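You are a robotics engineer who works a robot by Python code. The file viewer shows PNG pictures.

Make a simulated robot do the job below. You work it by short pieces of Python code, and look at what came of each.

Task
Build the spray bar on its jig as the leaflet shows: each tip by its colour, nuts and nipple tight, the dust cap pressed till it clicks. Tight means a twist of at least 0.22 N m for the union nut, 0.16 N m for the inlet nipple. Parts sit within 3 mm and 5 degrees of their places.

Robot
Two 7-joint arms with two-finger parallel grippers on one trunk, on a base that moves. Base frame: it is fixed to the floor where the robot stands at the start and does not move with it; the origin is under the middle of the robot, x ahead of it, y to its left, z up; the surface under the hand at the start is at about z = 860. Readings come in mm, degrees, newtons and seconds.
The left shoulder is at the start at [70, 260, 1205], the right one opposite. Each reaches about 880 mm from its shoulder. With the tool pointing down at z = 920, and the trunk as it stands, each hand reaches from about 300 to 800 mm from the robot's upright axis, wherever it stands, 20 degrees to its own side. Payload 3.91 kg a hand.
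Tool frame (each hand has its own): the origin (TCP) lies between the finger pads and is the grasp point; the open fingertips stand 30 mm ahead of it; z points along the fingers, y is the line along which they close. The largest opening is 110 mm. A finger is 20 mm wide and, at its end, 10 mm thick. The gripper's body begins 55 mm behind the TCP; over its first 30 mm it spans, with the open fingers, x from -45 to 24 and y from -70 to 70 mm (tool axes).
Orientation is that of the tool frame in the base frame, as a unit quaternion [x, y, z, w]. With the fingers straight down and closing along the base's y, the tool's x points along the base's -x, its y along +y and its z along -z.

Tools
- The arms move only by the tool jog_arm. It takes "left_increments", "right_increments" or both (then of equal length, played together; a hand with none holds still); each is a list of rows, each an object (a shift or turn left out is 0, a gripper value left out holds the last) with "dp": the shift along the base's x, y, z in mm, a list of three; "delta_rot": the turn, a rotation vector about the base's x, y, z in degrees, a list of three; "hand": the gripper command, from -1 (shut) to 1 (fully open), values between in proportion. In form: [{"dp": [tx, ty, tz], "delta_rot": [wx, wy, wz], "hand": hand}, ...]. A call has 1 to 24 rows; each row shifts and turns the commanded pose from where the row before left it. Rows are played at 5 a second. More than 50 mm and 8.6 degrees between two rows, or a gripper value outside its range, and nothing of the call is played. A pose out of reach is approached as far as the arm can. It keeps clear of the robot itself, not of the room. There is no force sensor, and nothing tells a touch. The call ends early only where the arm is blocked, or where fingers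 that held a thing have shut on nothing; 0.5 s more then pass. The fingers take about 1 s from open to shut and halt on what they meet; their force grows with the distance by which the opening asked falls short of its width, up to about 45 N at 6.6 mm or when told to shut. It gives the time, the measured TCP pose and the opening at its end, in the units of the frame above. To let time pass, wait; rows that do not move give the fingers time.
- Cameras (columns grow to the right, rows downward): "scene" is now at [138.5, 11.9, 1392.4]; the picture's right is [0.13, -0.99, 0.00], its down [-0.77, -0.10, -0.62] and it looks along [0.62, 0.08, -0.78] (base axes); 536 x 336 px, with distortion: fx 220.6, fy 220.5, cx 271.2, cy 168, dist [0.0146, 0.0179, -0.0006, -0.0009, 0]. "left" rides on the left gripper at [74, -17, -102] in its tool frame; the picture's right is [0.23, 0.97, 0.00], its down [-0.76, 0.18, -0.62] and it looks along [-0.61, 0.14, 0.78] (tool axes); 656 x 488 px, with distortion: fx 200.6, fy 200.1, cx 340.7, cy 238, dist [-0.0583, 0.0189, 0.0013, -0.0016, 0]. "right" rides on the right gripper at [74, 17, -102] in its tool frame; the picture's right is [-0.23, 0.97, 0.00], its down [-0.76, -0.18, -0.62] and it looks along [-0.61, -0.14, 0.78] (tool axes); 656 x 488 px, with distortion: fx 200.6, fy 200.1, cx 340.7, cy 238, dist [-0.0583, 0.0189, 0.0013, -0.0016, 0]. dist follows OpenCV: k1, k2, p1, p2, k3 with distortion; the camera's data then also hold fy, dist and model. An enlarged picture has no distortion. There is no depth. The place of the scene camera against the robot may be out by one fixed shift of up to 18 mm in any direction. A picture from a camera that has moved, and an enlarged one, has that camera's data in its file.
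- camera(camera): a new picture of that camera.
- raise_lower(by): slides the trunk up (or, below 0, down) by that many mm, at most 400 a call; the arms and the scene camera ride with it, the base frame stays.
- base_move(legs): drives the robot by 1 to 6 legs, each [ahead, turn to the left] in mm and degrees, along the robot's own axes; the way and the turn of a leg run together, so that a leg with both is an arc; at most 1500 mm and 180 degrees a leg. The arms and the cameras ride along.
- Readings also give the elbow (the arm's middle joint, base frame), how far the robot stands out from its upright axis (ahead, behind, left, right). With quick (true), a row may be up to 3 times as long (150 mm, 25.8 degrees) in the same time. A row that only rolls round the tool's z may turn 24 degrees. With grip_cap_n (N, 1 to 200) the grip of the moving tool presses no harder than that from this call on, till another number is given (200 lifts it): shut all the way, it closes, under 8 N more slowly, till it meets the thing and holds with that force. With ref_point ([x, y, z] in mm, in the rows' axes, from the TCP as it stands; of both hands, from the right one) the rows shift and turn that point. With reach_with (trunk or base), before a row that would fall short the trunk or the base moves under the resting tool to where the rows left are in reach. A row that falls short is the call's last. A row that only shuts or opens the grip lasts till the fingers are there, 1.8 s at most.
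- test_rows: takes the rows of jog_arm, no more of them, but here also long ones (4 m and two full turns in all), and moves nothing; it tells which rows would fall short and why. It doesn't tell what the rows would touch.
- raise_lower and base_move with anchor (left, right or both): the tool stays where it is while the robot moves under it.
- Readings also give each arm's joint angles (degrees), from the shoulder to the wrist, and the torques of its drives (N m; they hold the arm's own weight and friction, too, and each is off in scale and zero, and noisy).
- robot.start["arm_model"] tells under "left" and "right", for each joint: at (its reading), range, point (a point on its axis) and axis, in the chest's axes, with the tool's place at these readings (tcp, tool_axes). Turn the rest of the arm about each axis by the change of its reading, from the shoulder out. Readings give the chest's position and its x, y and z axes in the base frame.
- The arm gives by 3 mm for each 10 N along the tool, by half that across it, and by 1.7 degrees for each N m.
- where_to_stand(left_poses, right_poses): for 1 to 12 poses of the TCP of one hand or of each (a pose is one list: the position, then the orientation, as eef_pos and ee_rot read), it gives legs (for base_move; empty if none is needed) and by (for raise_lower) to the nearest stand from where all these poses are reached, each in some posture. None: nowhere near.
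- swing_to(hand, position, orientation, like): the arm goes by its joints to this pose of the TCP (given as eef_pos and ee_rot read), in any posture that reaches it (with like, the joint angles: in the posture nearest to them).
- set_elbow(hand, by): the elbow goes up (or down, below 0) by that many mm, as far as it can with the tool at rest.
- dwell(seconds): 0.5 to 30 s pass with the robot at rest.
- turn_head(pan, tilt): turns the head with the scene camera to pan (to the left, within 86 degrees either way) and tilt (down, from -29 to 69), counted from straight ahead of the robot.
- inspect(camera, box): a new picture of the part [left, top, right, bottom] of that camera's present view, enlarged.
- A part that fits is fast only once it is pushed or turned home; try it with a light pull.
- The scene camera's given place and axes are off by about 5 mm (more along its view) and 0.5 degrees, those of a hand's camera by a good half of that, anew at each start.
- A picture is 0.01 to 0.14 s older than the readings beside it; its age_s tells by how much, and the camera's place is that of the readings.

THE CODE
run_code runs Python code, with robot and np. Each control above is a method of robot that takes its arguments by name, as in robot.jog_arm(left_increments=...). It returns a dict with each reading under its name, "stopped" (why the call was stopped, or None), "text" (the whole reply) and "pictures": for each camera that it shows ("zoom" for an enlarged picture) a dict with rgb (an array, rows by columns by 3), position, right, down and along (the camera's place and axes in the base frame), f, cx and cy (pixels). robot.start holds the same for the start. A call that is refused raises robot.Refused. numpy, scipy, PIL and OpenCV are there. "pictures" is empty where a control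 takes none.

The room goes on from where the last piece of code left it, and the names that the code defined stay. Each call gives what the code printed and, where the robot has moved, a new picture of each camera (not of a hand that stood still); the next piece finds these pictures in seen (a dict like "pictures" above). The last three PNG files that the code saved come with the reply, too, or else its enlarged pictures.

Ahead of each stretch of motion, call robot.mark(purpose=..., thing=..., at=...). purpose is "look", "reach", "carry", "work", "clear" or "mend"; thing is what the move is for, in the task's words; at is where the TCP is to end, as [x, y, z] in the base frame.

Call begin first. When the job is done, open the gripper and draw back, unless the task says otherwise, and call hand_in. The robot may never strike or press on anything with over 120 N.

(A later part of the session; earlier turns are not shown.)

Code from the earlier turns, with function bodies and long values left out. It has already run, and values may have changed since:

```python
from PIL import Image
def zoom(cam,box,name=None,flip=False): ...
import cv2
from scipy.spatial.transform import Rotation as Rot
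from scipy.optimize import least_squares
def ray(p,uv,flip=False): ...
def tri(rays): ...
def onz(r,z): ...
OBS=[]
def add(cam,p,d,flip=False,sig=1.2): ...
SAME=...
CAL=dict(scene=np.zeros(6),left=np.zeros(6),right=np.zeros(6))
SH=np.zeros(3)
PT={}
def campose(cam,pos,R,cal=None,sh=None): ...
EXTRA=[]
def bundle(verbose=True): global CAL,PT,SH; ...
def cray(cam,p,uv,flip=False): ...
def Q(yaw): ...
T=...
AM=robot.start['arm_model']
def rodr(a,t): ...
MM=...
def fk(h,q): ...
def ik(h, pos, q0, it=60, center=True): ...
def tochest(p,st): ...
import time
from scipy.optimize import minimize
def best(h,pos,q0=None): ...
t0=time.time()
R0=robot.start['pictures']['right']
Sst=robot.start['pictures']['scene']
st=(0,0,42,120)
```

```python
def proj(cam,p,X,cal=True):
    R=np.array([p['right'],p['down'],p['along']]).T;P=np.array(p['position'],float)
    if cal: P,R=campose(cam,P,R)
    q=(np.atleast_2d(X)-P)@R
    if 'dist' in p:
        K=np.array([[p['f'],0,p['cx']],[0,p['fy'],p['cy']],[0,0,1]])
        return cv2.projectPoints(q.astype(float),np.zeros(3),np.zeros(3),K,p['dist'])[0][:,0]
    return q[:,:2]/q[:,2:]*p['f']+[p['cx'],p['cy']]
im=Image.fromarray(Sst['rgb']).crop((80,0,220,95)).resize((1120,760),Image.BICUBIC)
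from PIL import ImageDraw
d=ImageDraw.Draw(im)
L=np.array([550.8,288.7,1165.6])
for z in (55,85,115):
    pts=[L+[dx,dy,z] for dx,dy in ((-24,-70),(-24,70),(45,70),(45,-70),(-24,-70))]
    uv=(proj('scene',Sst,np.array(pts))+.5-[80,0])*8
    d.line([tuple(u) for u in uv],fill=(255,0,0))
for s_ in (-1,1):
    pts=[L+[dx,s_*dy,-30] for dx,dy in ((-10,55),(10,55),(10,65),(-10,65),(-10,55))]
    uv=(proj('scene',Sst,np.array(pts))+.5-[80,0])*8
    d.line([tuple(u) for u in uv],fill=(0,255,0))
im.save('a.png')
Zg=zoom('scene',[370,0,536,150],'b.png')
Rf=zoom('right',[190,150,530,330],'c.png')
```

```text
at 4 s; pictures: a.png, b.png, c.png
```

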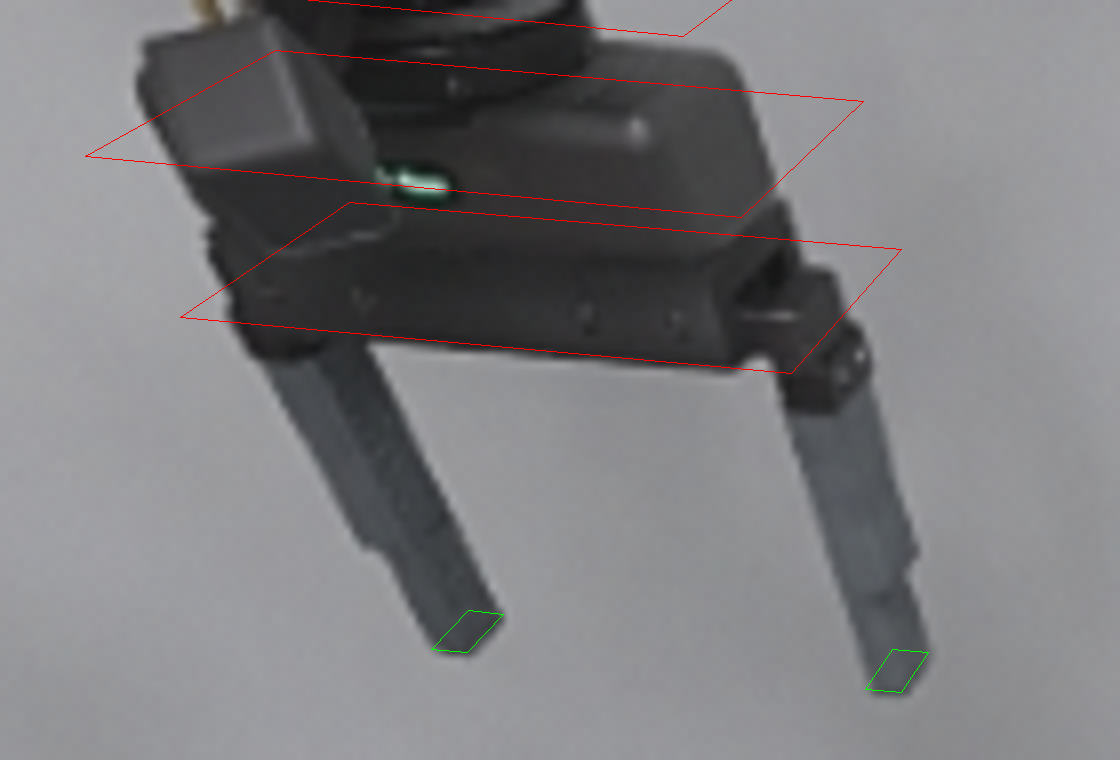

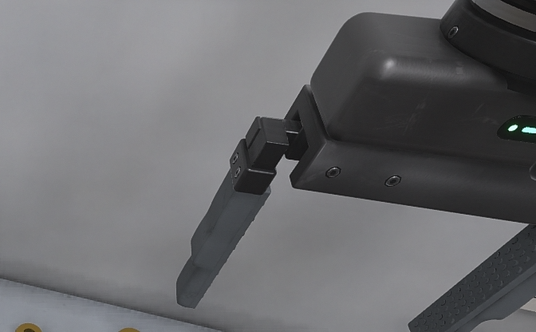

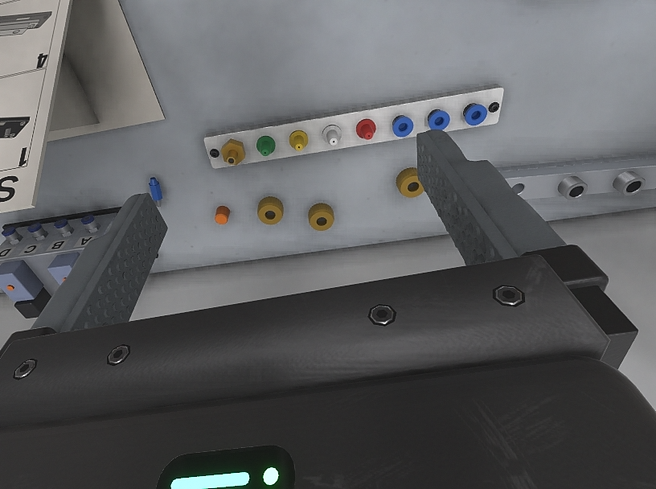

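```python
robot.mark(purpose='reach',thing='spray bar (stand from which the right hand reaches all parts and the jig)',at=[359,145,1216])
r=robot.raise_lower(by=165,anchor='both');print(r['stopped'],r['right_eef_pos'],r['right_joint angles'],r['chest position'])
r=robot.base_move(legs=[[0,43]]);print(r['stopped'])
r=robot.turn_head(pan=-28,tilt=60);print(r['text'])
```

```text
None [360.8, -137.9, 1215.6] [114.2, 21.9, -92.9, 137.9, -77.0, 19.5, -152.4] [0.7, 0.5, 1369.8]
None
t: 10.6
left_eef_pos: [204.9, 588.5, 1165.1]
left_ee_rot: [-0.369, 0.93, 0.0, 0.001]
left_opening: 109.6
left_joint angles: [114.5, 33.0, -121.2, 97.1, -70.4, 18.1, 151.6]
left_joint torques: [20.81, -3.29, 7.92, -2.56, 0.03, -0.08, 0.05]
left_elbow: [-29.6, 583.6, 1494.2]
right_eef_pos: [357.8, 147.2, 1215.7]
right_ee_rot: [-0.37, 0.929, 0.0, 0.001]
right_opening: 110.1
right_joint angles: [114.2, 21.8, -92.9, 137.7, -77.1, 19.6, -152.5]
right_joint torques: [17.7, -0.8, 6.25, -2.86, 0.05, -0.06, -0.06]
right_elbow: [549.0, 5.4, 1516.6]
trunk travel left (down, up): [-880.0, 60.0]
robot x, y, heading: [-1.3, -1.3, 43.1]
stands out: [603.0, 284.0, 526.0, 440.0]
chest position: [-0.4, 0.6, 1369.0]
chest axes: [[0.7285, 0.685, -0.0002], [-0.685, 0.7285, -0.0002], [0.0, 0.0003, 1.0]]
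head pan, tilt: [-27.9, 60.0]
at 11 s; pictures: scene, right, left
```

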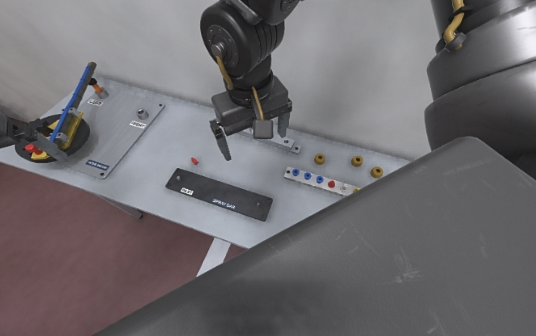

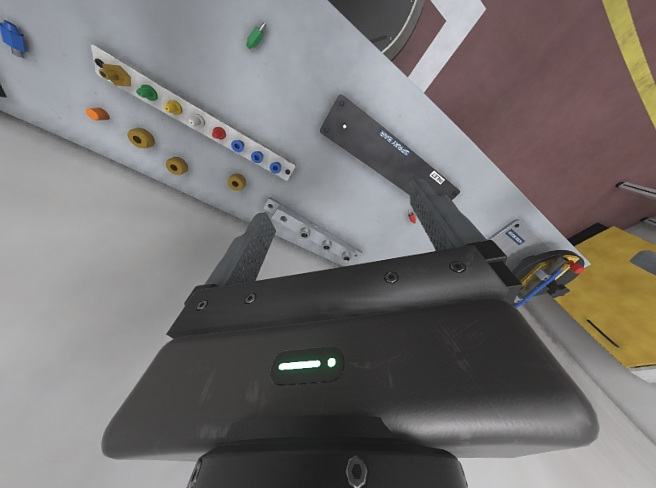

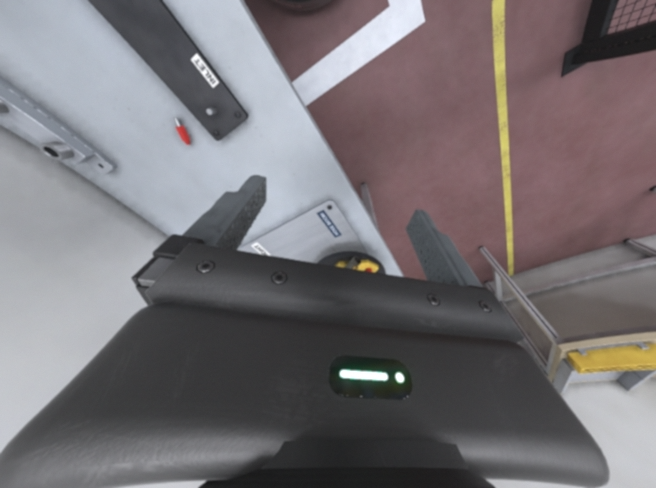

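```python
from scipy import ndimage as ndi
RAD=dict(B1=(7,9.5),B2=(7,9.5),B3=(7,9.5),inl=(7,10),eb=(5.5,8),es=(3.5,5.5),S1=(11,13),S2=(11,13),S3=(11,13),red=(.8,1.8),white=(.8,1.8),yel=(.8,1.8),grn=(.8,1.8),nip=(2.8,4.5),n1=(6.5,8.5),n2=(6.5,8.5),n3=(6.5,8.5),cap=(7,10),pb=(3.5,5),ps=(2,3.5),j1=(1.5,2.7),j2=(1.5,2.7),j3=(1.5,2.7),j4=(1.5,2.7),scl=(1.3,2.5),scr=(1.3,2.5))
def shot(cam,X,half=25,full=None):
    if full is None: full=robot.camera(camera=cam)['pictures'][cam]
    H,W=full['rgb'].shape[:2]
    X=np.array(X,float)
    if (X-full['position'])@full['along']<0.3*np.linalg.norm(X-full['position']): return None
    c=proj(cam,full,X)[0]
    if not(2<c[0]<W-2 and 2<c[1]<H-2): return None
    uv=proj(cam,full,np.array([X+[a*half,b*half,0] for a in(-1,1) for b in(-1,1)]))
    lo=uv.min(0)-2;hi=uv.max(0)+2;m=(lo+hi)/2
    w=max(hi[0]-lo[0],W/7);h=max(hi[1]-lo[1],H/7)
    box=[max(0,m[0]-w/2),max(0,m[1]-h/2),min(W,m[0]+w/2),min(H,m[1]+h/2)]
    return zoom(cam,box)
def ortho(cam,p,X,half=25,s=6):
    n=int(2*half*s);g=(np.arange(n)-(n-1)/2)/s
    P=np.stack([X[0]-g[:,None]+0*g[None],X[1]-g[None]+0*g[:,None],X[2]+0*g[None]+0*g[:,None]],-1)
    uv=proj(cam,p,P.reshape(-1,3)).reshape(n,n,2).astype(np.float32)
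    return cv2.remap(p['rgb'],uv[...,0],uv[...,1],cv2.INTER_CUBIC)
def fitc(im,rr,s=6,win=6,c0=None,arc=None):
    f=cv2.GaussianBlur(im.astype(np.float32),(0,0),1.3)
    gx=cv2.Sobel(f,cv2.CV_32F,1,0);gy=cv2.Sobel(f,cv2.CV_32F,0,1)
    n=im.shape[0];c=np.array([(n-1)/2]*2) if c0 is None else np.array(c0,float)
    th=np.linspace(0,2*np.pi,48,endpoint=False) if arc is None else np.radians(np.concatenate([np.linspace(a,b,24) for a,b in arc]))
    cs,sn=np.cos(th).astype(np.float32),np.sin(th).astype(np.float32)
    def score(C):
        out=[]
        for i in range(0,len(C),20000):
            c_=C[i:i+20000].astype(np.float32)
            U=c_[:,:1]+c_[:,2:]*cs;V=c_[:,1:2]+c_[:,2:]*sn
            a=cv2.remap(gx,U,V,cv2.INTER_LINEAR);b=cv2.remap(gy,U,V,cv2.INTER_LINEAR)
            rad=np.linalg.norm(a*cs[:,None]+b*sn[:,None],axis=2);tan=np.linalg.norm(-a*sn[:,None]+b*cs[:,None],axis=2)
            out.append(np.sqrt(np.maximum(rad-tan,0)).mean(1))
        return np.concatenate(out)
    g=np.arange(-win*s,win*s+1,1.5)
    C=np.stack(np.meshgrid(c[0]+g,c[1]+g,np.arange(rr[0]*s,rr[1]*s+.1,1.5)),-1).reshape(-1,3)
    b=C[score(C).argmax()]
    g=np.arange(-1.5,1.6,.25)
    C=np.stack(np.meshgrid(b[0]+g,b[1]+g,np.clip(b[2]+g,rr[0]*s,rr[1]*s)),-1).reshape(-1,3)
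    sc=score(C);return C[sc.argmax()],sc.max()
def montage(tiles,name,cols=5):
    if not tiles: return
    h,w=tiles[0].shape[:2];cols=min(cols,len(tiles));rows=-(-len(tiles)//cols)
    M=np.zeros((rows*h,cols*w,3),np.uint8)
    for i,t in enumerate(tiles): M[i//cols*h:(i//cols+1)*h,i%cols*w:(i%cols+1)*w]=t
    Image.fromarray(M).save(name)
def dots(t,c,r,col=(0,255,0),n=24):
    for a in np.linspace(0,2*np.pi,n,endpoint=False):
        cv2.circle(t,(int(round((c[0]+r*np.cos(a))*16)),int(round((c[1]+r*np.sin(a))*16))),12,col,-1,cv2.LINE_AA,4)
def look(cam,names,fn='a.png',half=20,s=6,win=6,pts=None,cols=5):
    full=robot.camera(camera=cam)['pictures'][cam];out={};tiles=[]
    for k in names:
        X=np.array(pts[k] if pts and k in pts else PT[k],float)
        p=shot(cam,X,half,full)
        if p is None: continue
        im=ortho(cam,p,X,half,s);n=im.shape[0]
        b,sc=fitc(im,RAD[k],s,win)
        Y=X+[-(b[1]-(n-1)/2)/s,-(b[0]-(n-1)/2)/s,0]
        out[k]=dict(cam=cam,p=p,uv=proj(cam,p,Y)[0],Y=Y,r=b[2]/s,im=im,X=X)
        t=im.copy();dots(t,b[:2],b[2],n=24 if b[2]>20 else 8);cv2.drawMarker(t,(n//2,n//2),(255,0,255),cv2.MARKER_CROSS,7)
        cv2.putText(t,k,(3,16),0,.6,(255,255,0),2);tiles.append(t)
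        print(cam,k,Y,'d',(Y-X)[:2],'r %.2f sc %.1f'%(b[2]/s,sc))
    montage(tiles,fn,cols);return out
def accept(o,names=None,skip=(),sig=1.0):
    for k,v in o.items():
        if (names is None or k in names) and k not in skip: add(v['cam'],v['p'],{k:v['uv']},sig=sig)
oR=look('right',list(RAD),'a.png');oS=look('scene',['pb','ps','j1','j2','j3','j4','S1','S2','S3','red','n1','n2','eb','scl'],'b.png');oL=look('left',['pb','j3','j4','es','B3'],'c.png')
```

```text
right B1 [614.9  187.06 903.31] d [-0.54  0.54] r 8.38 sc 13.2
right B2 [624.04 256.61 903.29] d [-0.96  0.08] r 8.33 sc 13.8
right B3 [633.09 326.14 903.33] d [-0.75 -0.62] r 8.29 sc 13.3
right inl [605.1  122.27 886.97] d [-0.38  0.38] r 8.38 sc 11.6
right eb [600.73  79.49 865.85] d [0.67 0.96] r 6.46 sc 13.1
right es [638.   364.73 865.86] d [-0.58 -0.08] r 4.17 sc 10.7
right S1 [490.    60.15 885.97] d [1.12 0.46] r 12.04 sc 11.1
right S2 [487.58  17.98 885.99] d [1.62 0.21] r 12.04 sc 11.9
right S3 [485.12 -24.16 885.96] d [2.   0.67] r 12.04 sc 12.3
right red [482.17 -65.95 895.  ] d [1.42 1.42] r 1.22 sc 12.8
right white [ 479.61 -107.96  895.  ] d [1.21 1.46] r 1.22 sc 21.2
right yel [ 477.1  -150.01  895.  ] d [1.42 0.96] r 1.22 sc 17.6
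right grn [ 474.56 -191.97  895.01] d [0.92 1.25] r 1.26 sc 11.6
right nip [ 471.59 -233.24  903.1 ] d [1.79 1.62] r 3.63 sc 13.6
right n1 [576.92 -11.4  877.07] d [0.29 1.25] r 7.75 sc 12.5
right n2 [ 605.14 -143.14  877.07] d [0.38 1.92] r 7.75 sc 13.9
right n3 [ 577.28 -213.55  877.07] d [0.75 1.38] r 7.75 sc 13.9
right cap [ 570.29 -287.    872.66] d [1.12 0.92] r 9.54 sc 12.0
right pb [354.78 434.73 886.06] d [-6.   -2.42] r 3.50 sc 1.2
right ps [344.37 149.44 886.07] d [1.38 0.42] r 2.83 sc 18.4
right j1 [371.17 122.59 869.52] d [1.67 0.42] r 2.33 sc 7.6
right j2 [314.76 126.05 869.52] d [1.58 0.25] r 2.33 sc 6.9
right j3 [394.56 460.63 869.52] d [ 4.17 -0.04] r 1.50 sc 1.5
right j4 [335.07 463.1  869.52] d [1.29 0.29] r 2.29 sc 9.2
right scl [492.36  86.03 872.2 ] d [2.08 0.29] r 2.34 sc 7.9
right scr [ 471.55 -262.34  872.2 ] d [ 2.54 -0.83] r 2.30 sc 9.2
scene pb [360.7  436.65 886.06] d [-0.08 -0.5 ] r 4.25 sc 10.2
scene ps [342.7  149.36 886.07] d [-0.29  0.33] r 2.83 sc 14.0
scene j1 [369.38 122.59 869.52] d [-0.12  0.42] r 2.33 sc 7.3
scene j2 [313.09 126.09 869.52] d [-0.08  0.29] r 2.33 sc 7.6
scene j3 [390.4  460.18 869.52] d [ 0.  -0.5] r 2.25 sc 8.4
scene j4 [334.15 463.77 869.52] d [0.38 0.96] r 2.29 sc 8.4
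scene S1 [488.16  59.65 885.97] d [-0.71 -0.04] r 12.04 sc 9.4
scene S2 [485.45  17.52 885.99] d [-0.5  -0.25] r 12.00 sc 9.5
scene S3 [482.87 -24.66 885.96] d [-0.25  0.17] r 12.00 sc 9.9
scene red [479.83 -66.66 895.  ] d [-0.92  0.71] r 1.18 sc 10.2
scene n1 [574.76 -12.44 877.07] d [-1.88  0.21] r 7.71 sc 11.4
scene n2 [ 602.77 -144.43  877.07] d [-2.    0.62] r 7.71 sc 11.8
scene eb [598.9   78.7  865.85] d [-1.17  0.17] r 6.46 sc 12.1
scene scl [490.77  85.91 872.2 ] d [0.5  0.17] r 2.26 sc 7.5
left pb [362.32 436.94 886.06] d [ 1.54 -0.21] r 4.25 sc 13.6
left j3 [392.1  460.34 869.52] d [ 1.71 -0.33] r 2.29 sc 8.5
left j4 [335.7  463.77 869.52] d [1.92 0.96] r 2.29 sc 8.9
left es [640.17 364.93 865.86] d [1.58 0.12] r 4.33 sc 13.7
left B3 [635.63 326.68 903.33] d [ 1.79 -0.08] r 8.17 sc 14.1
at 11 s; pictures: a.png, b.png, c.png
```

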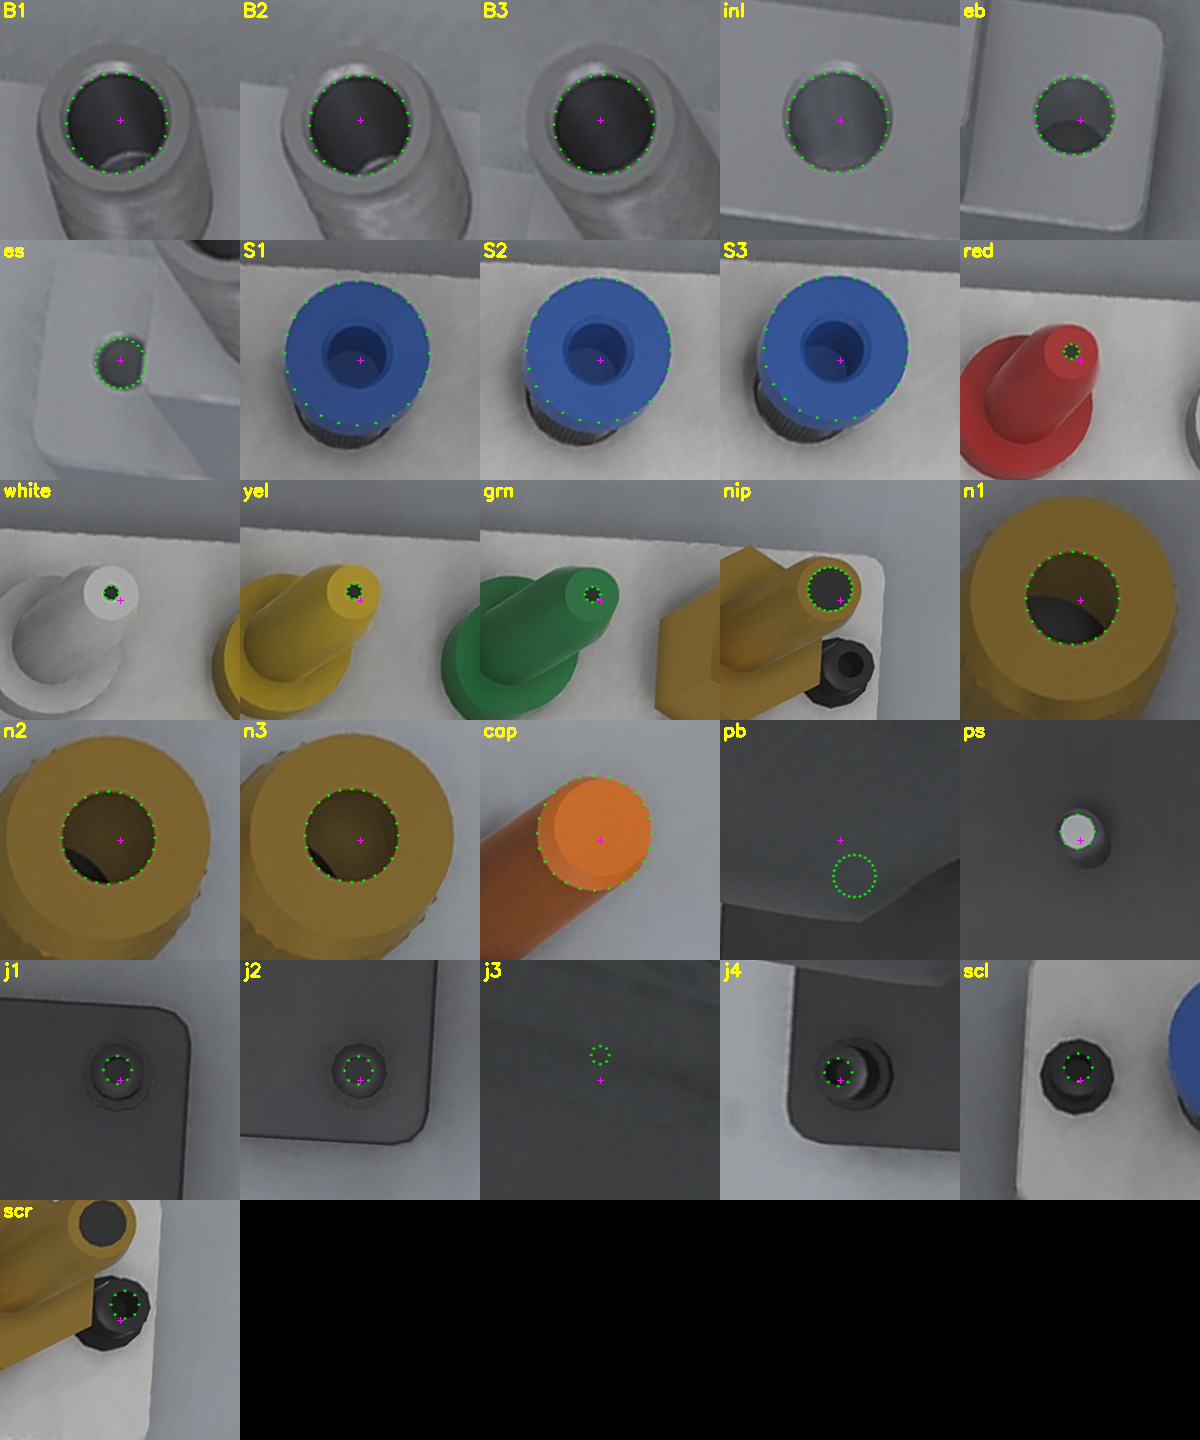

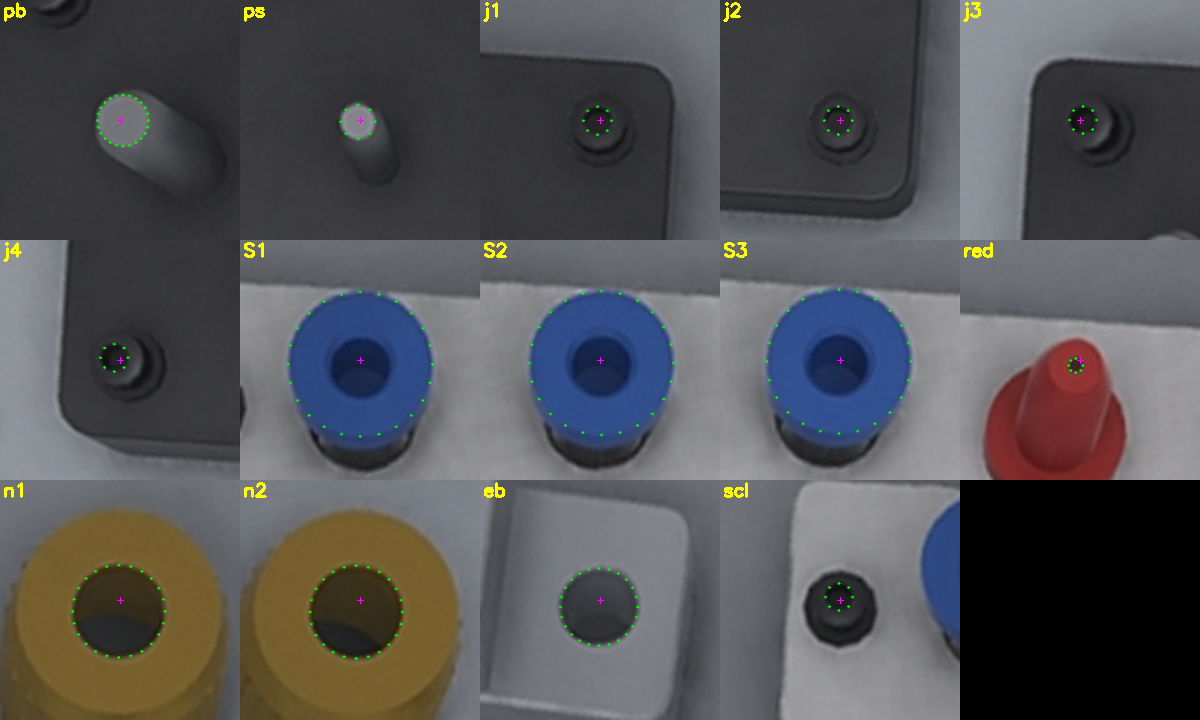

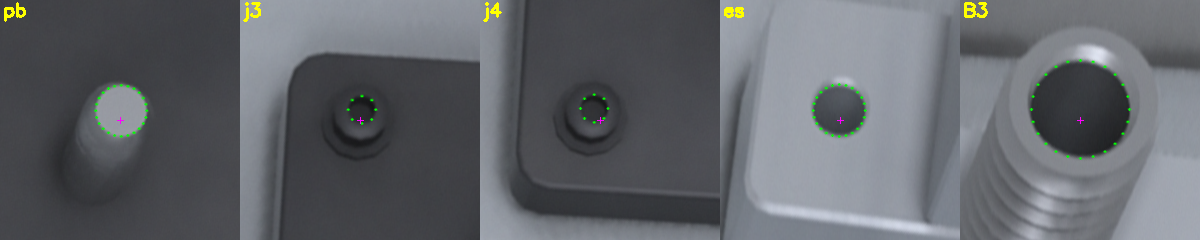

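```python
accept(oR,skip=('pb','j3','cap'));accept(oS);accept(oL)
RAD['cap']=(7.2,8.6)
TOOLOBS=[]  # (cam, xy, tool point, sigma mm)
NOM={}
for h in ('left','right'):
    p=robot.start['pictures'][h];Rt=Rot.from_quat(robot.start[h+'_ee_rot']).as_matrix()
    NOM[h]=(Rt.T@(p['position']-np.array(robot.start[h+'_eef_pos'])),Rt.T@np.array([p['right'],p['down'],p['along']]).T)
print(NOM, robot.start['right_ee_rot'], r['right_ee_rot'])
VIEW={}
def vkey(cam,pos,R): return (cam,)+tuple(np.round(pos,1))+tuple(np.round(R[:,2],3))
def headR(pos): return np.eye(3) if pos[2]<1450 else Rot.from_euler('z',43.2,degrees=True).as_matrix()
def campose(cam,pos,R):
    c=CAL[cam]+VIEW.get(vkey(cam,pos,R),0)
    return pos+R@c[:3]+(headR(pos)@SH if cam=='scene' else 0),R@Rot.from_rotvec(np.radians(c[3:])).as_matrix()
def bundle(show=None):
    global CAL,SH
    names=sorted({o['name'] for o in OBS});cams=['scene','left','right']
    for n in names:
        if n not in PT:
            o=[o for o in OBS if o['name']==n][0];PT[n]=onz((o['pos'],o['R']@np.r_[o['xy'],1]),880)
    keys=[vkey(o['cam'],o['pos'],o['R']) for o in OBS];vk=sorted(set(keys))
    vi=np.array([vk.index(k) for k in keys]);ni=np.array([names.index(o['name']) for o in OBS]);ci=np.array([cams.index(o['cam']) for o in OBS])
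    POS=np.array([o['pos'] for o in OBS]);RR=np.array([o['R'] for o in OBS]);XY=np.array([o['xy'] for o in OBS]);SG=np.array([o['sig'] for o in OBS])
    HR=np.array([headR(o['pos'])*(o['cam']=='scene') for o in OBS]);n3=3*len(names)
    x0=np.r_[np.ravel([CAL[c] for c in cams]),SH,np.ravel([PT[n] for n in names]),np.ravel([VIEW.get(k,np.zeros(6)) for k in vk])]
    def res(x):
        cal=x[:18].reshape(3,6);sh=x[18:21];X=x[21:21+n3].reshape(-1,3);V=x[21+n3:].reshape(-1,6)
        c=cal[ci]+V[vi]
        q=np.einsum('nji,nj->ni',RR,X[ni]-POS-HR@sh)-c[:,:3]
        q=Rot.from_rotvec(-np.radians(c[:,3:])).apply(q)
        r=[((q[:,:2]/q[:,2:]-XY)/np.hypot(SG,0.12/abs(q[:,2]))[:,None]).ravel()]
        r+=[cal[0]/[3,3,5,.35,.35,.35],cal[1]/[1.8,1.8,2.5,.2,.2,.2],cal[2]/[1.8,1.8,2.5,.2,.2,.2],sh/9,(V/[.45,.45,.45,.04,.04,.04]).ravel()]
        pt=dict(zip(names,X))
        for g in SAME:
            g=[k for k in g if k in pt];r.append([(pt[k][2]-pt[g[0]][2])/0.1 for k in g[1:]])
        for e in EXTRA: r.append(np.atleast_1d(e(pt,dict(zip(cams,cal)))))
        return np.concatenate(r)
    s=least_squares(res,x0,loss='soft_l1',f_scale=2,max_nfev=40)
    x=s.x;CAL=dict(zip(cams,x[:18].reshape(3,6)));SH=x[18:21]
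    PT.update(zip(names,x[21:21+n3].reshape(-1,3)));VIEW.update(zip(vk,x[21+n3:].reshape(-1,6)))
    C=np.sqrt(np.diag(np.linalg.pinv(s.jac.T@s.jac)))
    print('cost %.1f n %d'%(s.cost,len(s.fun)),'right',CAL['right'],'+-',C[12:18])
    for i,n in enumerate(names):
        if show is None or n in show: print(n,PT[n],C[21+3*i:24+3*i])
EXTRA.append(lambda pt,cal:(np.linalg.norm(pt['pb']-pt['ps'])-np.linalg.norm(pt['eb']-pt['es']))/0.1)
bundle()
for k,v in VIEW.items(): print(k[:4],v)
F1=zoom('right',[385,160,495,242],'a.png');F2=zoom('right',[205,190,315,272],'b.png')
for F in (F1,F2):
    P=np.array([[x,y,30] for y in (55,-55) for x in (10,-10)],float)
    q=(P-NOM['right'][0])@NOM['right'][1]-CAL['right'][:3];q=Rot.from_rotvec(-np.radians(CAL['right'][3:])).apply(q)
    print(q[:,:2]/q[:,2:]*F['f']+[F['cx'],F['cy']])
```

```text
{'left': (array([  72.6,  -17.2, -102.7]), array([[ 0.23, -0.76, -0.61],
       [ 0.97,  0.18,  0.14],
       [ 0.  , -0.62,  0.78]])), 'right': (array([  73.3,   16.8, -101.1]), array([[-0.23, -0.76, -0.61],
       [ 0.97, -0.18, -0.14],
       [-0.  , -0.62,  0.78]]))} [0.0, 1.0, 0.0, 0.0] [-0.37, 0.929, 0.0, 0.001]
cost 24.1 n 273 right [ 2.55 -0.4  -4.6  -0.04 -0.11  0.25] +- [1.08 1.29 1.93 0.11 0.11 0.11]
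B1 [614.06 187.56 904.3 ] [2.31 1.43 2.81]
B2 [623.45 257.25 904.3 ] [2.39 1.56 2.81]
B3 [632.6  327.04 904.31] [2.44 1.69 2.81]
S1 [488.26  60.97 887.35] [1.84 1.14 2.87]
S2 [485.57  18.95 887.35] [1.83 1.14 2.87]
S3 [482.88 -23.28 887.35] [1.82 1.17 2.87]
cap [ 568.21 -286.34  874.11] [5.04 3.54 6.94]
eb [599.05  80.13 867.08] [2.23 1.32 2.92]
es [637.06 365.01 867.08] [2.54 1.78 2.92]
grn [ 472.45 -191.35  896.1 ] [1.84 1.51 2.89]
inl [604.38 122.87 887.57] [2.32 1.36 3.  ]
j1 [369.4  123.62 871.24] [1.49 1.01 2.89]
j2 [313.12 127.2  871.24] [1.32 0.95 2.89]
j3 [390.07 460.28 871.24] [1.82 1.79 2.89]
j4 [334.05 463.69 871.24] [1.66 1.77 2.89]
n1 [575.73 -11.18 877.56] [2.15 1.32 2.95]
n2 [ 603.83 -143.31  877.55] [2.27 1.57 2.95]
n3 [ 575.68 -213.66  877.56] [2.22 1.72 2.95]
nip [ 469.79 -233.57  902.97] [1.93 1.86 3.14]
pb [360.57 437.08 887.68] [1.7  1.69 2.85]
ps [342.76 150.27 887.68] [1.41 1.   2.85]
red [480.22 -65.38 896.1 ] [1.81 1.22 2.88]
scl [489.92  86.99 874.75] [1.87 1.15 2.95]
scr [ 468.39 -260.23  874.75] [1.87 1.76 2.95]
white [ 477.66 -107.37  896.1 ] [1.84 1.31 2.89]
yel [ 474.98 -149.32  896.1 ] [1.84 1.4  2.89]
('left', np.float64(161.6), np.float64(525.4), np.float64(1267.8)) [-0.03 -0.04 -0.04  0.   -0.02  0.02]
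('left', np.float64(478.2), np.float64(271.5), np.float64(1268.3)) [ 0.02  0.01  0.12  0.    0.02 -0.02]
('right', np.float64(287.6), np.float64(-122.0), np.float64(1317.3)) [ 0.07 -0.08 -0.01  0.01 -0.    0.  ]
('right', np.float64(292.0), np.float64(109.5), np.float64(1316.2)) [ 0.06  0.05 -0.1  -0.01 -0.    0.  ]
('scene', np.float64(111.1), np.float64(55.1), np.float64(1545.0)) [ 0.04  0.07 -0.13 -0.   -0.   -0.02]
('scene', np.float64(131.9), np.float64(22.0), np.float64(1387.0)) [ 0.06 -0.06  0.13 -0.    0.    0.02]
[[ 145.44  137.25]
 [ 148.26  276.28]
 [-672.21  315.74]
 [-610.49  428.81]]
[[1211.92  -47.26]
 [1214.81   95.45]
 [ 372.67  135.95]
 [ 436.02  252.01]]
at 11 s; pictures: a.png, b.png
```

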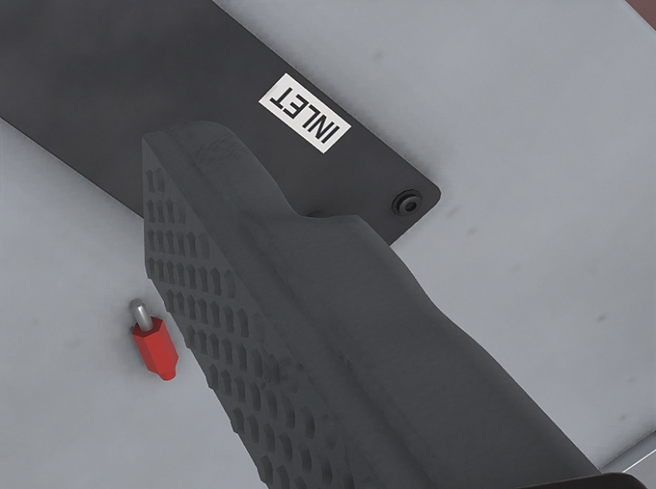

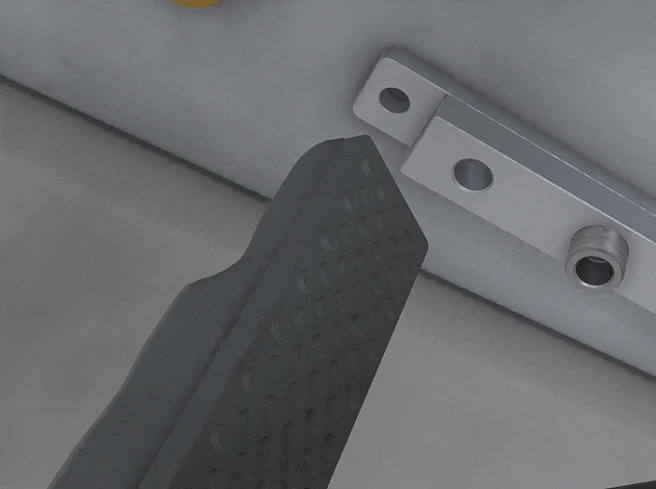

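```python
NOMP=np.array([74,17,-101.7]);NOMR=NOM['right'][1]
FT=[(F1,(142.5,136),(10,55,30)),(F1,(146,274),(-10,55,30)),(F2,(366,133),(10,-55,30)),(F2,(430,247),(-10,-55,30))]
def fres(pt,cal):
    out=[]
    for F,uv,P in FT:
        q=(np.array(P,float)-NOMP)@NOMR-cal['right'][:3];q=Rot.from_rotvec(-np.radians(cal['right'][3:])).apply(q)
        out+=list((q[:2]/q[2]-(np.array(uv)-[F['cx'],F['cy']])/F['f'])*q[2]/0.4)
    return out
EXTRA.append(fres)
bundle(['B1','pb','ps'])
print(np.array(fres(PT,CAL)))
Sn=robot.camera(camera='scene')['pictures']['scene'];Rn=robot.camera(camera='right')['pictures']['right'];L0=robot.start['pictures']['left'];Ln=robot.camera(camera='left')['pictures']['left']
def wallimg(cam,p,off):
    y=np.arange(700,-700,-3.);z=np.arange(1400,840,-3.)
    Y,Z=np.meshgrid(y,z);X=688.2+0.0642*Y+off
    P=np.stack([X,Y,Z],-1).reshape(-1,3)
    uv=proj(cam,p,P);uv[(P-p['position'])@p['along']<0.35*np.linalg.norm(P-p['position'],axis=1)]=-9
    uv=uv.reshape(*Y.shape,2).astype(np.float32)
    g=cv2.remap(p['rgb'].astype(np.float32).mean(2),uv[...,0],uv[...,1],cv2.INTER_LINEAR)
    return np.clip(128+(cv2.GaussianBlur(g,(0,0),1.2)-cv2.GaussianBlur(g,(0,0),10))*25,0,255).astype(np.uint8)
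montage([np.dstack([wallimg(c,p,0)]*3) for c,p in (('scene',Sst),('scene',Sn),('right',R0),('right',Rn),('left',L0),('left',Ln))],'a.png',2)
```

```text
cost 25.4 n 281 right [ 3.03  0.13 -3.21 -0.02 -0.07  0.18] +- [0.37 0.38 0.54 0.11 0.1  0.07]
B1 [615.46 188.83 902.65] [1.51 0.91 1.42]
pb [361.15 438.55 885.85] [1.15 1.24 1.5 ]
ps [343.68 151.16 885.85] [0.86 0.6  1.5 ]
[-0.1  -0.52 -0.31  0.02  0.31 -0.08  0.25  0.88]
at 11 s; pictures: a.png
```

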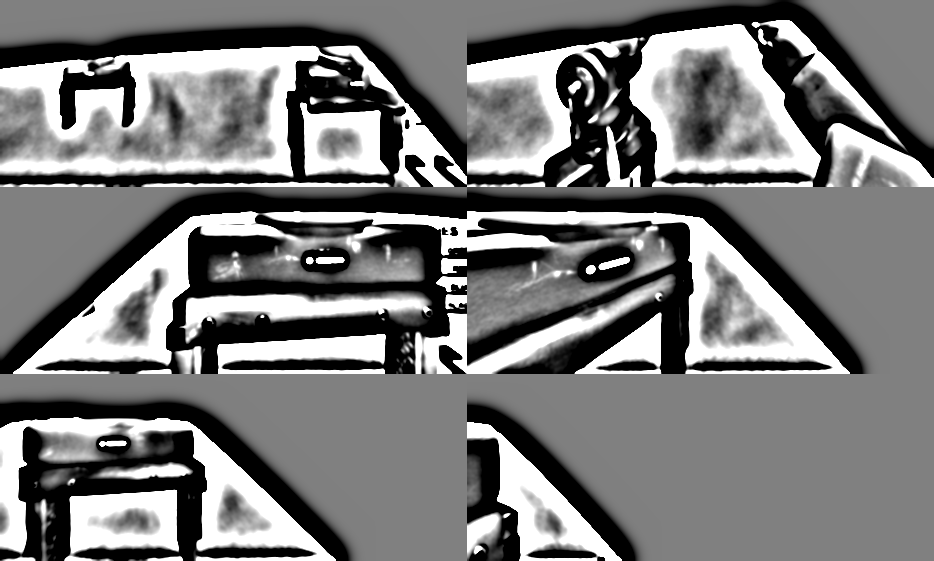

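```python
def yawof(q):
    x=Rot.from_quat(q).as_matrix()[:,0];return np.degrees(np.arctan2(-x[1],-x[0]))
def Ryaw(y): return Rot.from_quat(Q(y))
def camtool(p):
    R=np.array([p['right'],p['down'],p['along']]).T@NOMR.T
    return p['position']-R@NOMP,R
NOMR=Rot.from_quat([0,1,0,0]).as_matrix().T@np.array([[0.2264,0.974,0],[0.7615,-0.177,0.6236],[0.6074,-0.1412,-0.7817]]).T
NOMR=Rot.from_matrix(NOMR).as_matrix()
print(camtool(Rn),camtool(R0))
CMD=dict(p=np.array([357.8,147.2,1215.5]),yaw=43.35,op=110.)
LOG=[]
def rows_for(wps,v=40,w=8.3,ease=True,nmin=1):
    # wps: list of (pos,yaw,opening); corners are passed without stopping
    P=[np.r_[CMD['p'],CMD['yaw'],CMD['op']]]
    for p,y,o in wps: P.append(np.r_[P[-1][:3] if p is None else p,P[-1][3] if y is None else y,P[-1][4] if o is None else o])
    P=np.array(P,float);out=[P[0]]
    vs=v if hasattr(v,'__len__') else [v]*len(wps)
    for a,b,vv in zip(P[:-1],P[1:],vs):
        n=max(nmin,int(np.ceil(max(np.linalg.norm(b[:3]-a[:3])/vv,abs(b[3]-a[3])/w)-1e-6)))
        out+=[a+(b-a)*(i+1)/n for i in range(n)]
    return np.array(out)
def torows(S):
    rows=[]
    for a,b in zip(S[:-1],S[1:]):
        row=dict(dp=[float(x) for x in b[:3]-a[:3]],delta_rot=[0,0,float(b[3]-a[3])])
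        if abs(b[4]-a[4])>1e-6: row['hand']=float(np.clip(b[4]/55-1,-1,1))
        rows.append(row)
    return rows
def report(r):
    R=Rot.from_quat(r['right_ee_rot']).as_matrix()
    p=r['pictures'].get('right') or robot.camera(camera='right')['pictures']['right']
    cp,cR=camtool(p)
    print('t',r['t'],'stop',r['stopped'],'| cmd',CMD['p'],round(CMD['yaw'],2),'| read-cmd',np.array(r['right_eef_pos'])-CMD['p'],'cam-cmd',cp-CMD['p'],'dyaw %.2f'%((np.degrees(np.arctan2(-cR[1,0],-cR[0,0]))-CMD['yaw']+180)%360-180),'tilt',np.degrees(cR[:2,2]),'op',r['right_opening'])
    print('   q',r['right_joint angles'],'tau',r['right_joint torques'],'elbow',r['right_elbow'],'chest',r['chest position'][2])
def play(S,quiet=False,**kw):
    global last
    rows=torows(S)
    for i in range(0,len(rows),24):
        last=robot.jog_arm(right_increments=rows[i:i+24],**kw)
        e=S[min(i+24,len(rows))];CMD.update(p=e[:3].copy(),yaw=float(e[3]),op=float(e[4]))
        LOG.append((e.copy(),{k:v for k,v in last.items() if k!='pictures'}))
        if last['stopped']:
            print(last['text']);report(last);raise RuntimeError('stopped')
    if not quiet: report(last)
    return last
def go(wps,v=40,w=8.3,quiet=False,nmin=1,**kw): return play(rows_for(wps,v,w,nmin=nmin),quiet,**kw)
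C=(PT['B1']+PT['B2'])/2;d=PT['eb']-PT['es'];yb=np.degrees(np.arctan2(d[1],d[0]));print(C,yb)
S=rows_for([([C[0]-4,C[1],985],yb,68)])
print(len(S),robot.test_rows(right_increments=torows(S))['text'])
robot.mark(purpose='reach',thing='spray bar',at=[float(C[0]),float(C[1]),893])
r=play(S);print(r['text'])
```

```text
(array([ 357.47,  147.58, 1214.36]), array([[-0.73, -0.69, -0.  ],
       [-0.69,  0.73, -0.  ],
       [ 0.  , -0.  , -1.  ]])) (array([ 361.61, -139.01, 1215.61]), array([[-1.,  0.,  0.],
       [ 0.,  1.,  0.],
       [-0.,  0., -1.]]))
[620.12 223.75 902.64] -97.52199554359001
18 every row is in reach
t 15.1 stop None | cmd [616.12 223.75 985.  ] -97.52 | read-cmd [ 2.08 -0.65  1.2 ] cam-cmd [ 2.11 -2.16  1.25] dyaw 0.03 tilt [ 0.07 -0.15] op 67.8
   q [87.6, 23.9, -113.2, 70.7, -66.5, 5.7, -80.9] tau [25.76, -1.04, 6.55, -2.15, -0.03, -0.01, -0.1] elbow [575.7, 11.0, 1344.2] chest 1369.3
t: 15.1
left_eef_pos: [205.1, 588.5, 1165.1]
left_ee_rot: [-0.369, 0.93, 0.0, 0.001]
left_opening: 109.6
left_joint angles: [114.5, 33.0, -121.2, 97.1, -70.4, 18.1, 151.6]
left_joint torques: [20.58, -3.55, 7.59, -2.62, 0.02, -0.09, 0.07]
left_elbow: [-29.6, 583.6, 1494.2]
right_eef_pos: [618.2, 223.1, 986.2]
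right_ee_rot: [0.751, 0.661, -0.002, 0.001]
right_opening: 67.8
right_joint angles: [87.6, 23.9, -113.2, 70.7, -66.5, 5.7, -80.9]
right_joint torques: [25.76, -1.04, 6.55, -2.15, -0.03, -0.01, -0.1]
right_elbow: [575.7, 11.0, 1344.2]
right joints allow a turn about the tool's z of: [260.0, -110.0]
trunk travel left (down, up): [-880.0, 60.0]
robot x, y, heading: [-1.3, -1.3, 43.1]
stands out: [697.0, 284.0, 525.0, 469.0]
chest position: [-0.2, 0.6, 1369.3]
chest axes: [[0.7285, 0.6851, -0.0003], [-0.6851, 0.7285, -0.0001], [0.0002, 0.0002, 1.0]]
head pan, tilt: [-27.9, 60.0]
at 15 s; pictures: scene, right
```

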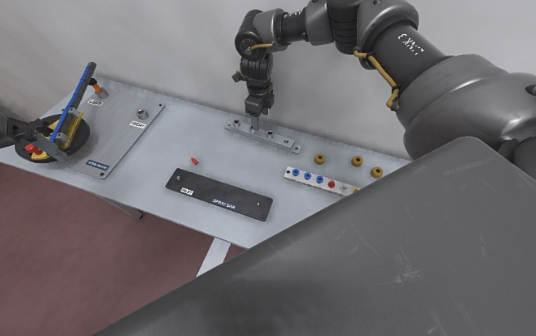

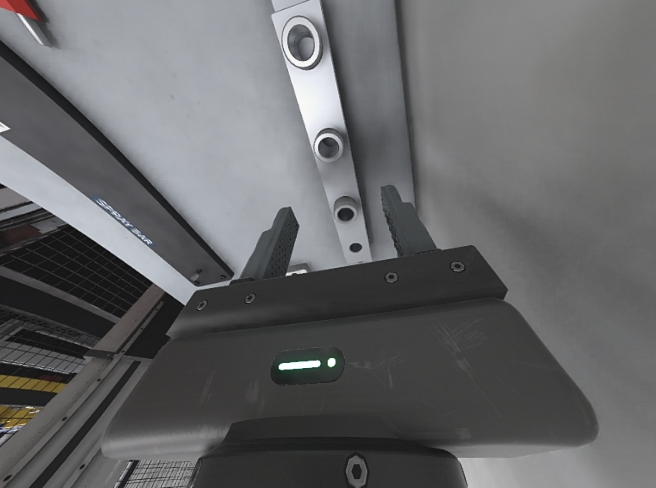

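```python
oR=look('right',['B1','B2','B3','inl','ps','j1','j2','scl'],'a.png',half=25,s=5,cols=4)
zoom('right',[380,0,450,120],'b.png')
zs=zoom('scene',[218,85,308,160],'c.png')
```

```text
right B1 [612.16 182.53 902.65] d [-3.3 -6.3] r 8.50 sc 10.5
right B2 [621.62 252.56 902.64] d [-3.15 -6.1 ] r 9.50 sc 17.2
right B3 [631.19 323.99 902.65] d [-2.65 -4.6 ] r 9.50 sc 20.9
right inl [603.72 117.7  885.94] d [-2.1 -6.3] r 8.40 sc 13.4
right ps [337.93 145.01 885.85] d [-5.75 -6.15] r 2.85 sc 8.0
right j1 [367.62 119.83 869.37] d [-2.8  -4.65] r 1.50 sc 6.9
right j2 [311.16 123.4  869.37] d [-2.85 -4.6 ] r 1.50 sc 7.3
right scl [489.42  87.85 873.  ] d [-1.8  -0.05] r 1.90 sc 8.3
at 15 s; pictures: a.png, b.png, c.png
```

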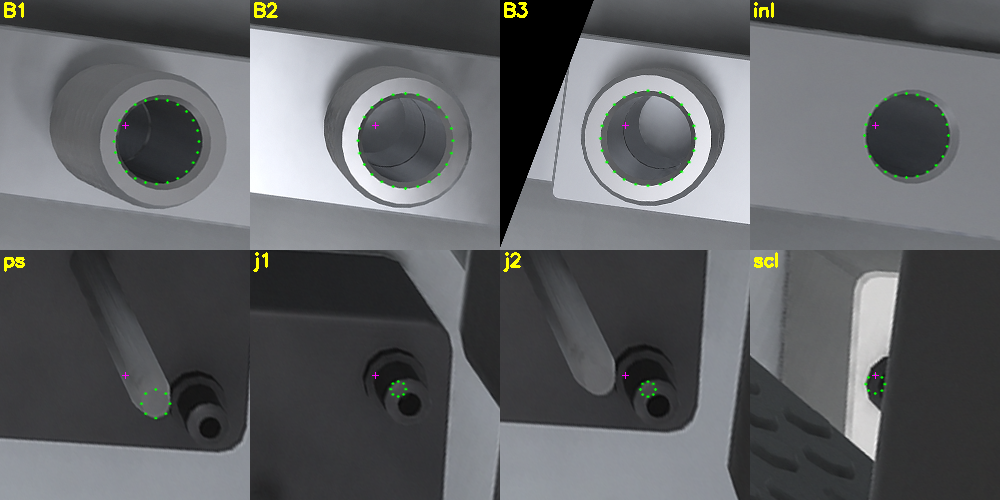

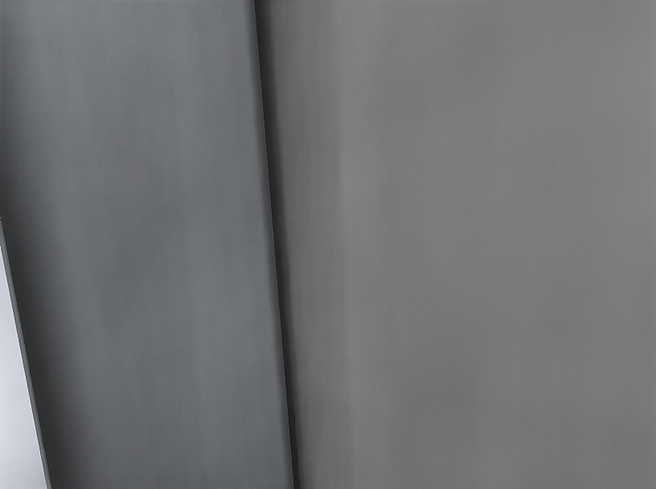

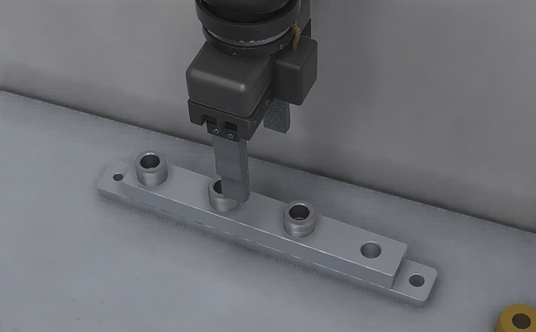

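```python
for k in ('B1','B2','B3','inl'): RAD[k]=(9.2,9.9)
for k in ('j1','j2','j3','j4','scl','scr'): RAD[k]=(2.15,2.5)
RAD['ps']=(2.7,3.0);RAD['pb']=(4.1,4.4)
for o in OBS:
    if o['name'] in ('B1','B2','B3','inl'): o['sig']*=1.6
oR=look('right',['B1','B2','B3','inl','ps','j1','j2'],'a.png',half=25,s=6,cols=4,pts={k:PT[k]+[-4,-6,0] for k in PT})
accept(oR)
bundle()
print(CAL,SH)
for k,v in VIEW.items(): print(k[:4],v)
print(np.array(fres(PT,CAL)))
```

```text
right B1 [612.   181.21 902.65] d [ 0.54 -1.62] r 9.49 sc 13.0
right B2 [621.6  252.62 902.64] d [ 0.83 -0.04] r 9.49 sc 16.7
right B3 [631.17 324.01 902.65] d [1.33 1.42] r 9.49 sc 21.4
right inl [603.45 116.46 885.94] d [ 1.62 -1.54] r 9.37 sc 11.5
right ps [338.01 145.03 885.85] d [-1.67 -0.12] r 2.95 sc 7.6
right j1 [364.51 117.6  869.37] d [-1.92 -0.88] r 2.32 sc 11.2
right j2 [307.8  121.33 869.37] d [-2.21 -0.67] r 2.27 sc 10.7
cost 35.1 n 301 right [ 3.17  0.27 -3.77  0.03 -0.19  0.28] +- [0.33 0.32 0.57 0.08 0.07 0.07]
B1 [612.7  185.35 906.99] [0.53 0.58 0.9 ]
B2 [622.2  254.88 906.99] [0.55 0.57 0.9 ]
B3 [631.68 324.53 906.98] [0.59 0.63 0.9 ]
S1 [487.68  60.26 889.78] [0.53 0.45 0.99]
S2 [484.93  18.45 889.78] [0.53 0.46 0.99]
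S3 [482.17 -23.56 889.78] [0.54 0.47 0.99]
cap [ 565.56 -284.62  878.16] [4.56 3.03 6.32]
eb [597.91  79.05 869.65] [0.64 0.51 1.06]
es [636.27 362.24 869.65] [0.8  0.69 1.06]
grn [ 471.52 -190.78  898.63] [0.67 0.7  1.04]
inl [603.89 121.32 889.57] [0.53 0.63 0.97]
j1 [369.61 122.89 873.13] [0.47 0.44 0.86]
j2 [313.67 126.55 873.12] [0.49 0.45 0.87]
j3 [390.91 457.78 873.12] [0.68 0.71 0.87]
j4 [335.08 461.32 873.11] [0.67 0.72 0.87]
n1 [574.45 -11.66 880.28] [0.69 0.52 1.13]
n2 [ 602.2  -143.18  880.28] [0.78 0.68 1.13]
n3 [ 574.11 -213.15  880.29] [0.84 0.82 1.14]
nip [ 468.63 -232.5   905.9 ] [0.88 1.15 1.58]
pb [361.46 434.75 889.28] [0.65 0.67 0.86]
ps [343.26 149.59 889.28] [0.48 0.44 0.85]
red [479.42 -65.39 898.63] [0.56 0.51 1.04]
scl [489.37  86.12 877.26] [0.55 0.46 1.11]
scr [ 467.41 -259.53  877.27] [0.74 0.93 1.11]
white [ 476.83 -107.16  898.62] [0.63 0.57 1.04]
yel [ 474.1  -148.92  898.63] [0.64 0.62 1.04]
{'scene': array([ 6.04,  0.24, -0.  , -0.04,  0.26, -0.25]), 'left': array([-1.98, -0.67,  2.21,  0.07, -0.02,  0.04]), 'right': array([ 3.17,  0.27, -3.77,  0.03, -0.19,  0.28])} [-0.12 -1.47  3.04]
('left', np.float64(161.6), np.float64(525.4), np.float64(1267.8)) [-0.26 -0.08 -0.21  0.01 -0.04  0.02]
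('left', np.float64(478.2), np.float64(271.5), np.float64(1268.3)) [ 0.15  0.04  0.28 -0.01  0.04 -0.01]
('right', np.float64(287.6), np.float64(-122.0), np.float64(1317.3)) [ 0.26 -0.07 -0.3   0.01  0.02  0.01]
('right', np.float64(292.0), np.float64(109.5), np.float64(1316.2)) [-0.7   0.03 -0.51 -0.02 -0.05  0.02]
('scene', np.float64(111.1), np.float64(55.1), np.float64(1545.0)) [ 0.03  0.16  0.03 -0.01  0.   -0.02]
('scene', np.float64(131.9), np.float64(22.0), np.float64(1387.0)) [ 0.07 -0.15 -0.03  0.01  0.    0.02]
('right', np.float64(644.6), np.float64(293.0), np.float64(1087.8)) [-0.37 -0.89  0.1   0.02  0.   -0.01]
[-0.26 -0.19 -0.36  0.2   1.36  0.35  1.26  1.17]
at 15 s; pictures: a.png
```

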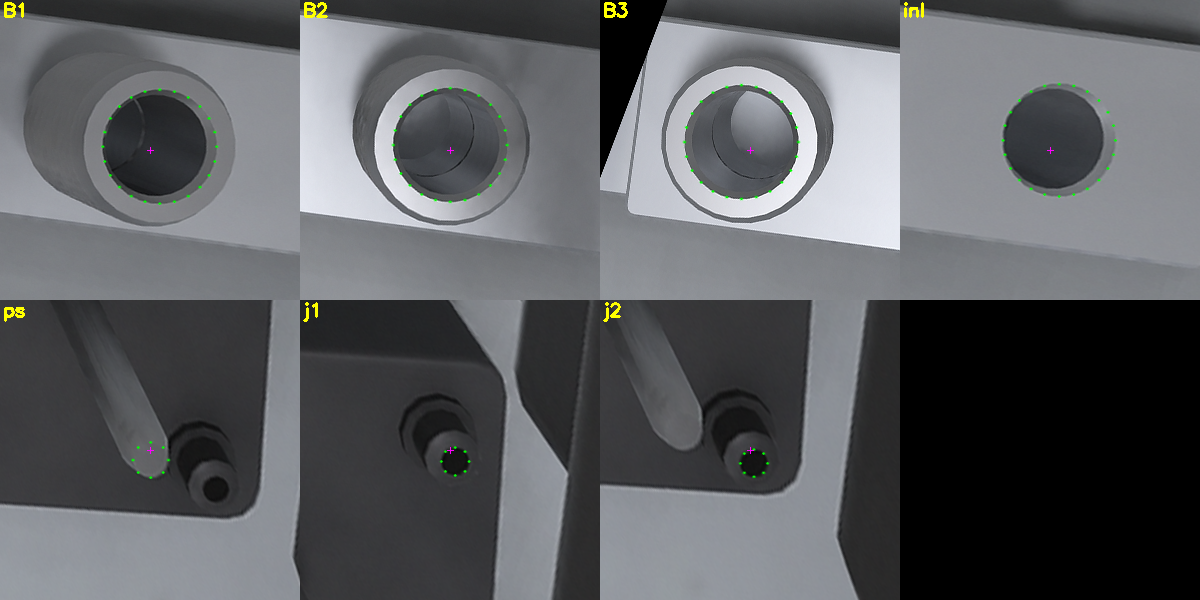

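```python
def tcpvis(p=None):
    if p is None: p=robot.camera(camera='right')['pictures']['right']
    R=np.array([p['right'],p['down'],p['along']]).T
    P,R2=campose('right',np.array(p['position']),R)
    Rt=R2@(NOMR@Rot.from_rotvec(np.radians(CAL['right'][3:])).as_matrix()).T
    return P-Rt@(NOMP+NOMR@CAL['right'][:3]),Rt
tp,Rt=tcpvis();print(tp)
CMD['p']=(tp+np.array(last['right_eef_pos']))/2
u=(PT['es']-PT['eb']);u/=np.linalg.norm(u)
G=(PT['B1']+PT['B2'])/2+1.5*u;G[2]=903
go([(G+[0,0,20],-97.75,56),(G,None,None)],v=[32,20])
oR=look('right',['B1','B2','B3','inl'],'a.png',half=25,s=6,cols=4)
```

```text
[618.12 222.35 985.59]
t 16.2 stop None | cmd [617.65 221.6  903.  ] -97.75 | read-cmd [-1.05 -0.3  -0.9 ] cam-cmd [-1.71  1.87 -0.27] dyaw -0.10 tilt [-0.06 -0.25] op 55.9
   q [78.8, 19.9, -115.6, 59.9, -59.4, 4.9, -85.2] tau [25.03, 0.68, 5.63, -2.01, 0.07, -0.17, -0.08] elbow [558.1, 25.6, 1284.8] chest 1369.3
right B1 [611.61 189.15 906.99] d [-1.08  3.79] r 9.66 sc 3.0
right B2 [620.7  256.29 906.99] d [-1.5   1.42] r 9.32 sc 13.5
right B3 [630.18 326.41 906.98] d [-1.5   1.88] r 9.32 sc 11.5
right inl [607.6  126.57 889.57] d [3.71 5.25] r 9.70 sc 1.1
at 16 s; pictures: scene, right, a.png
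```

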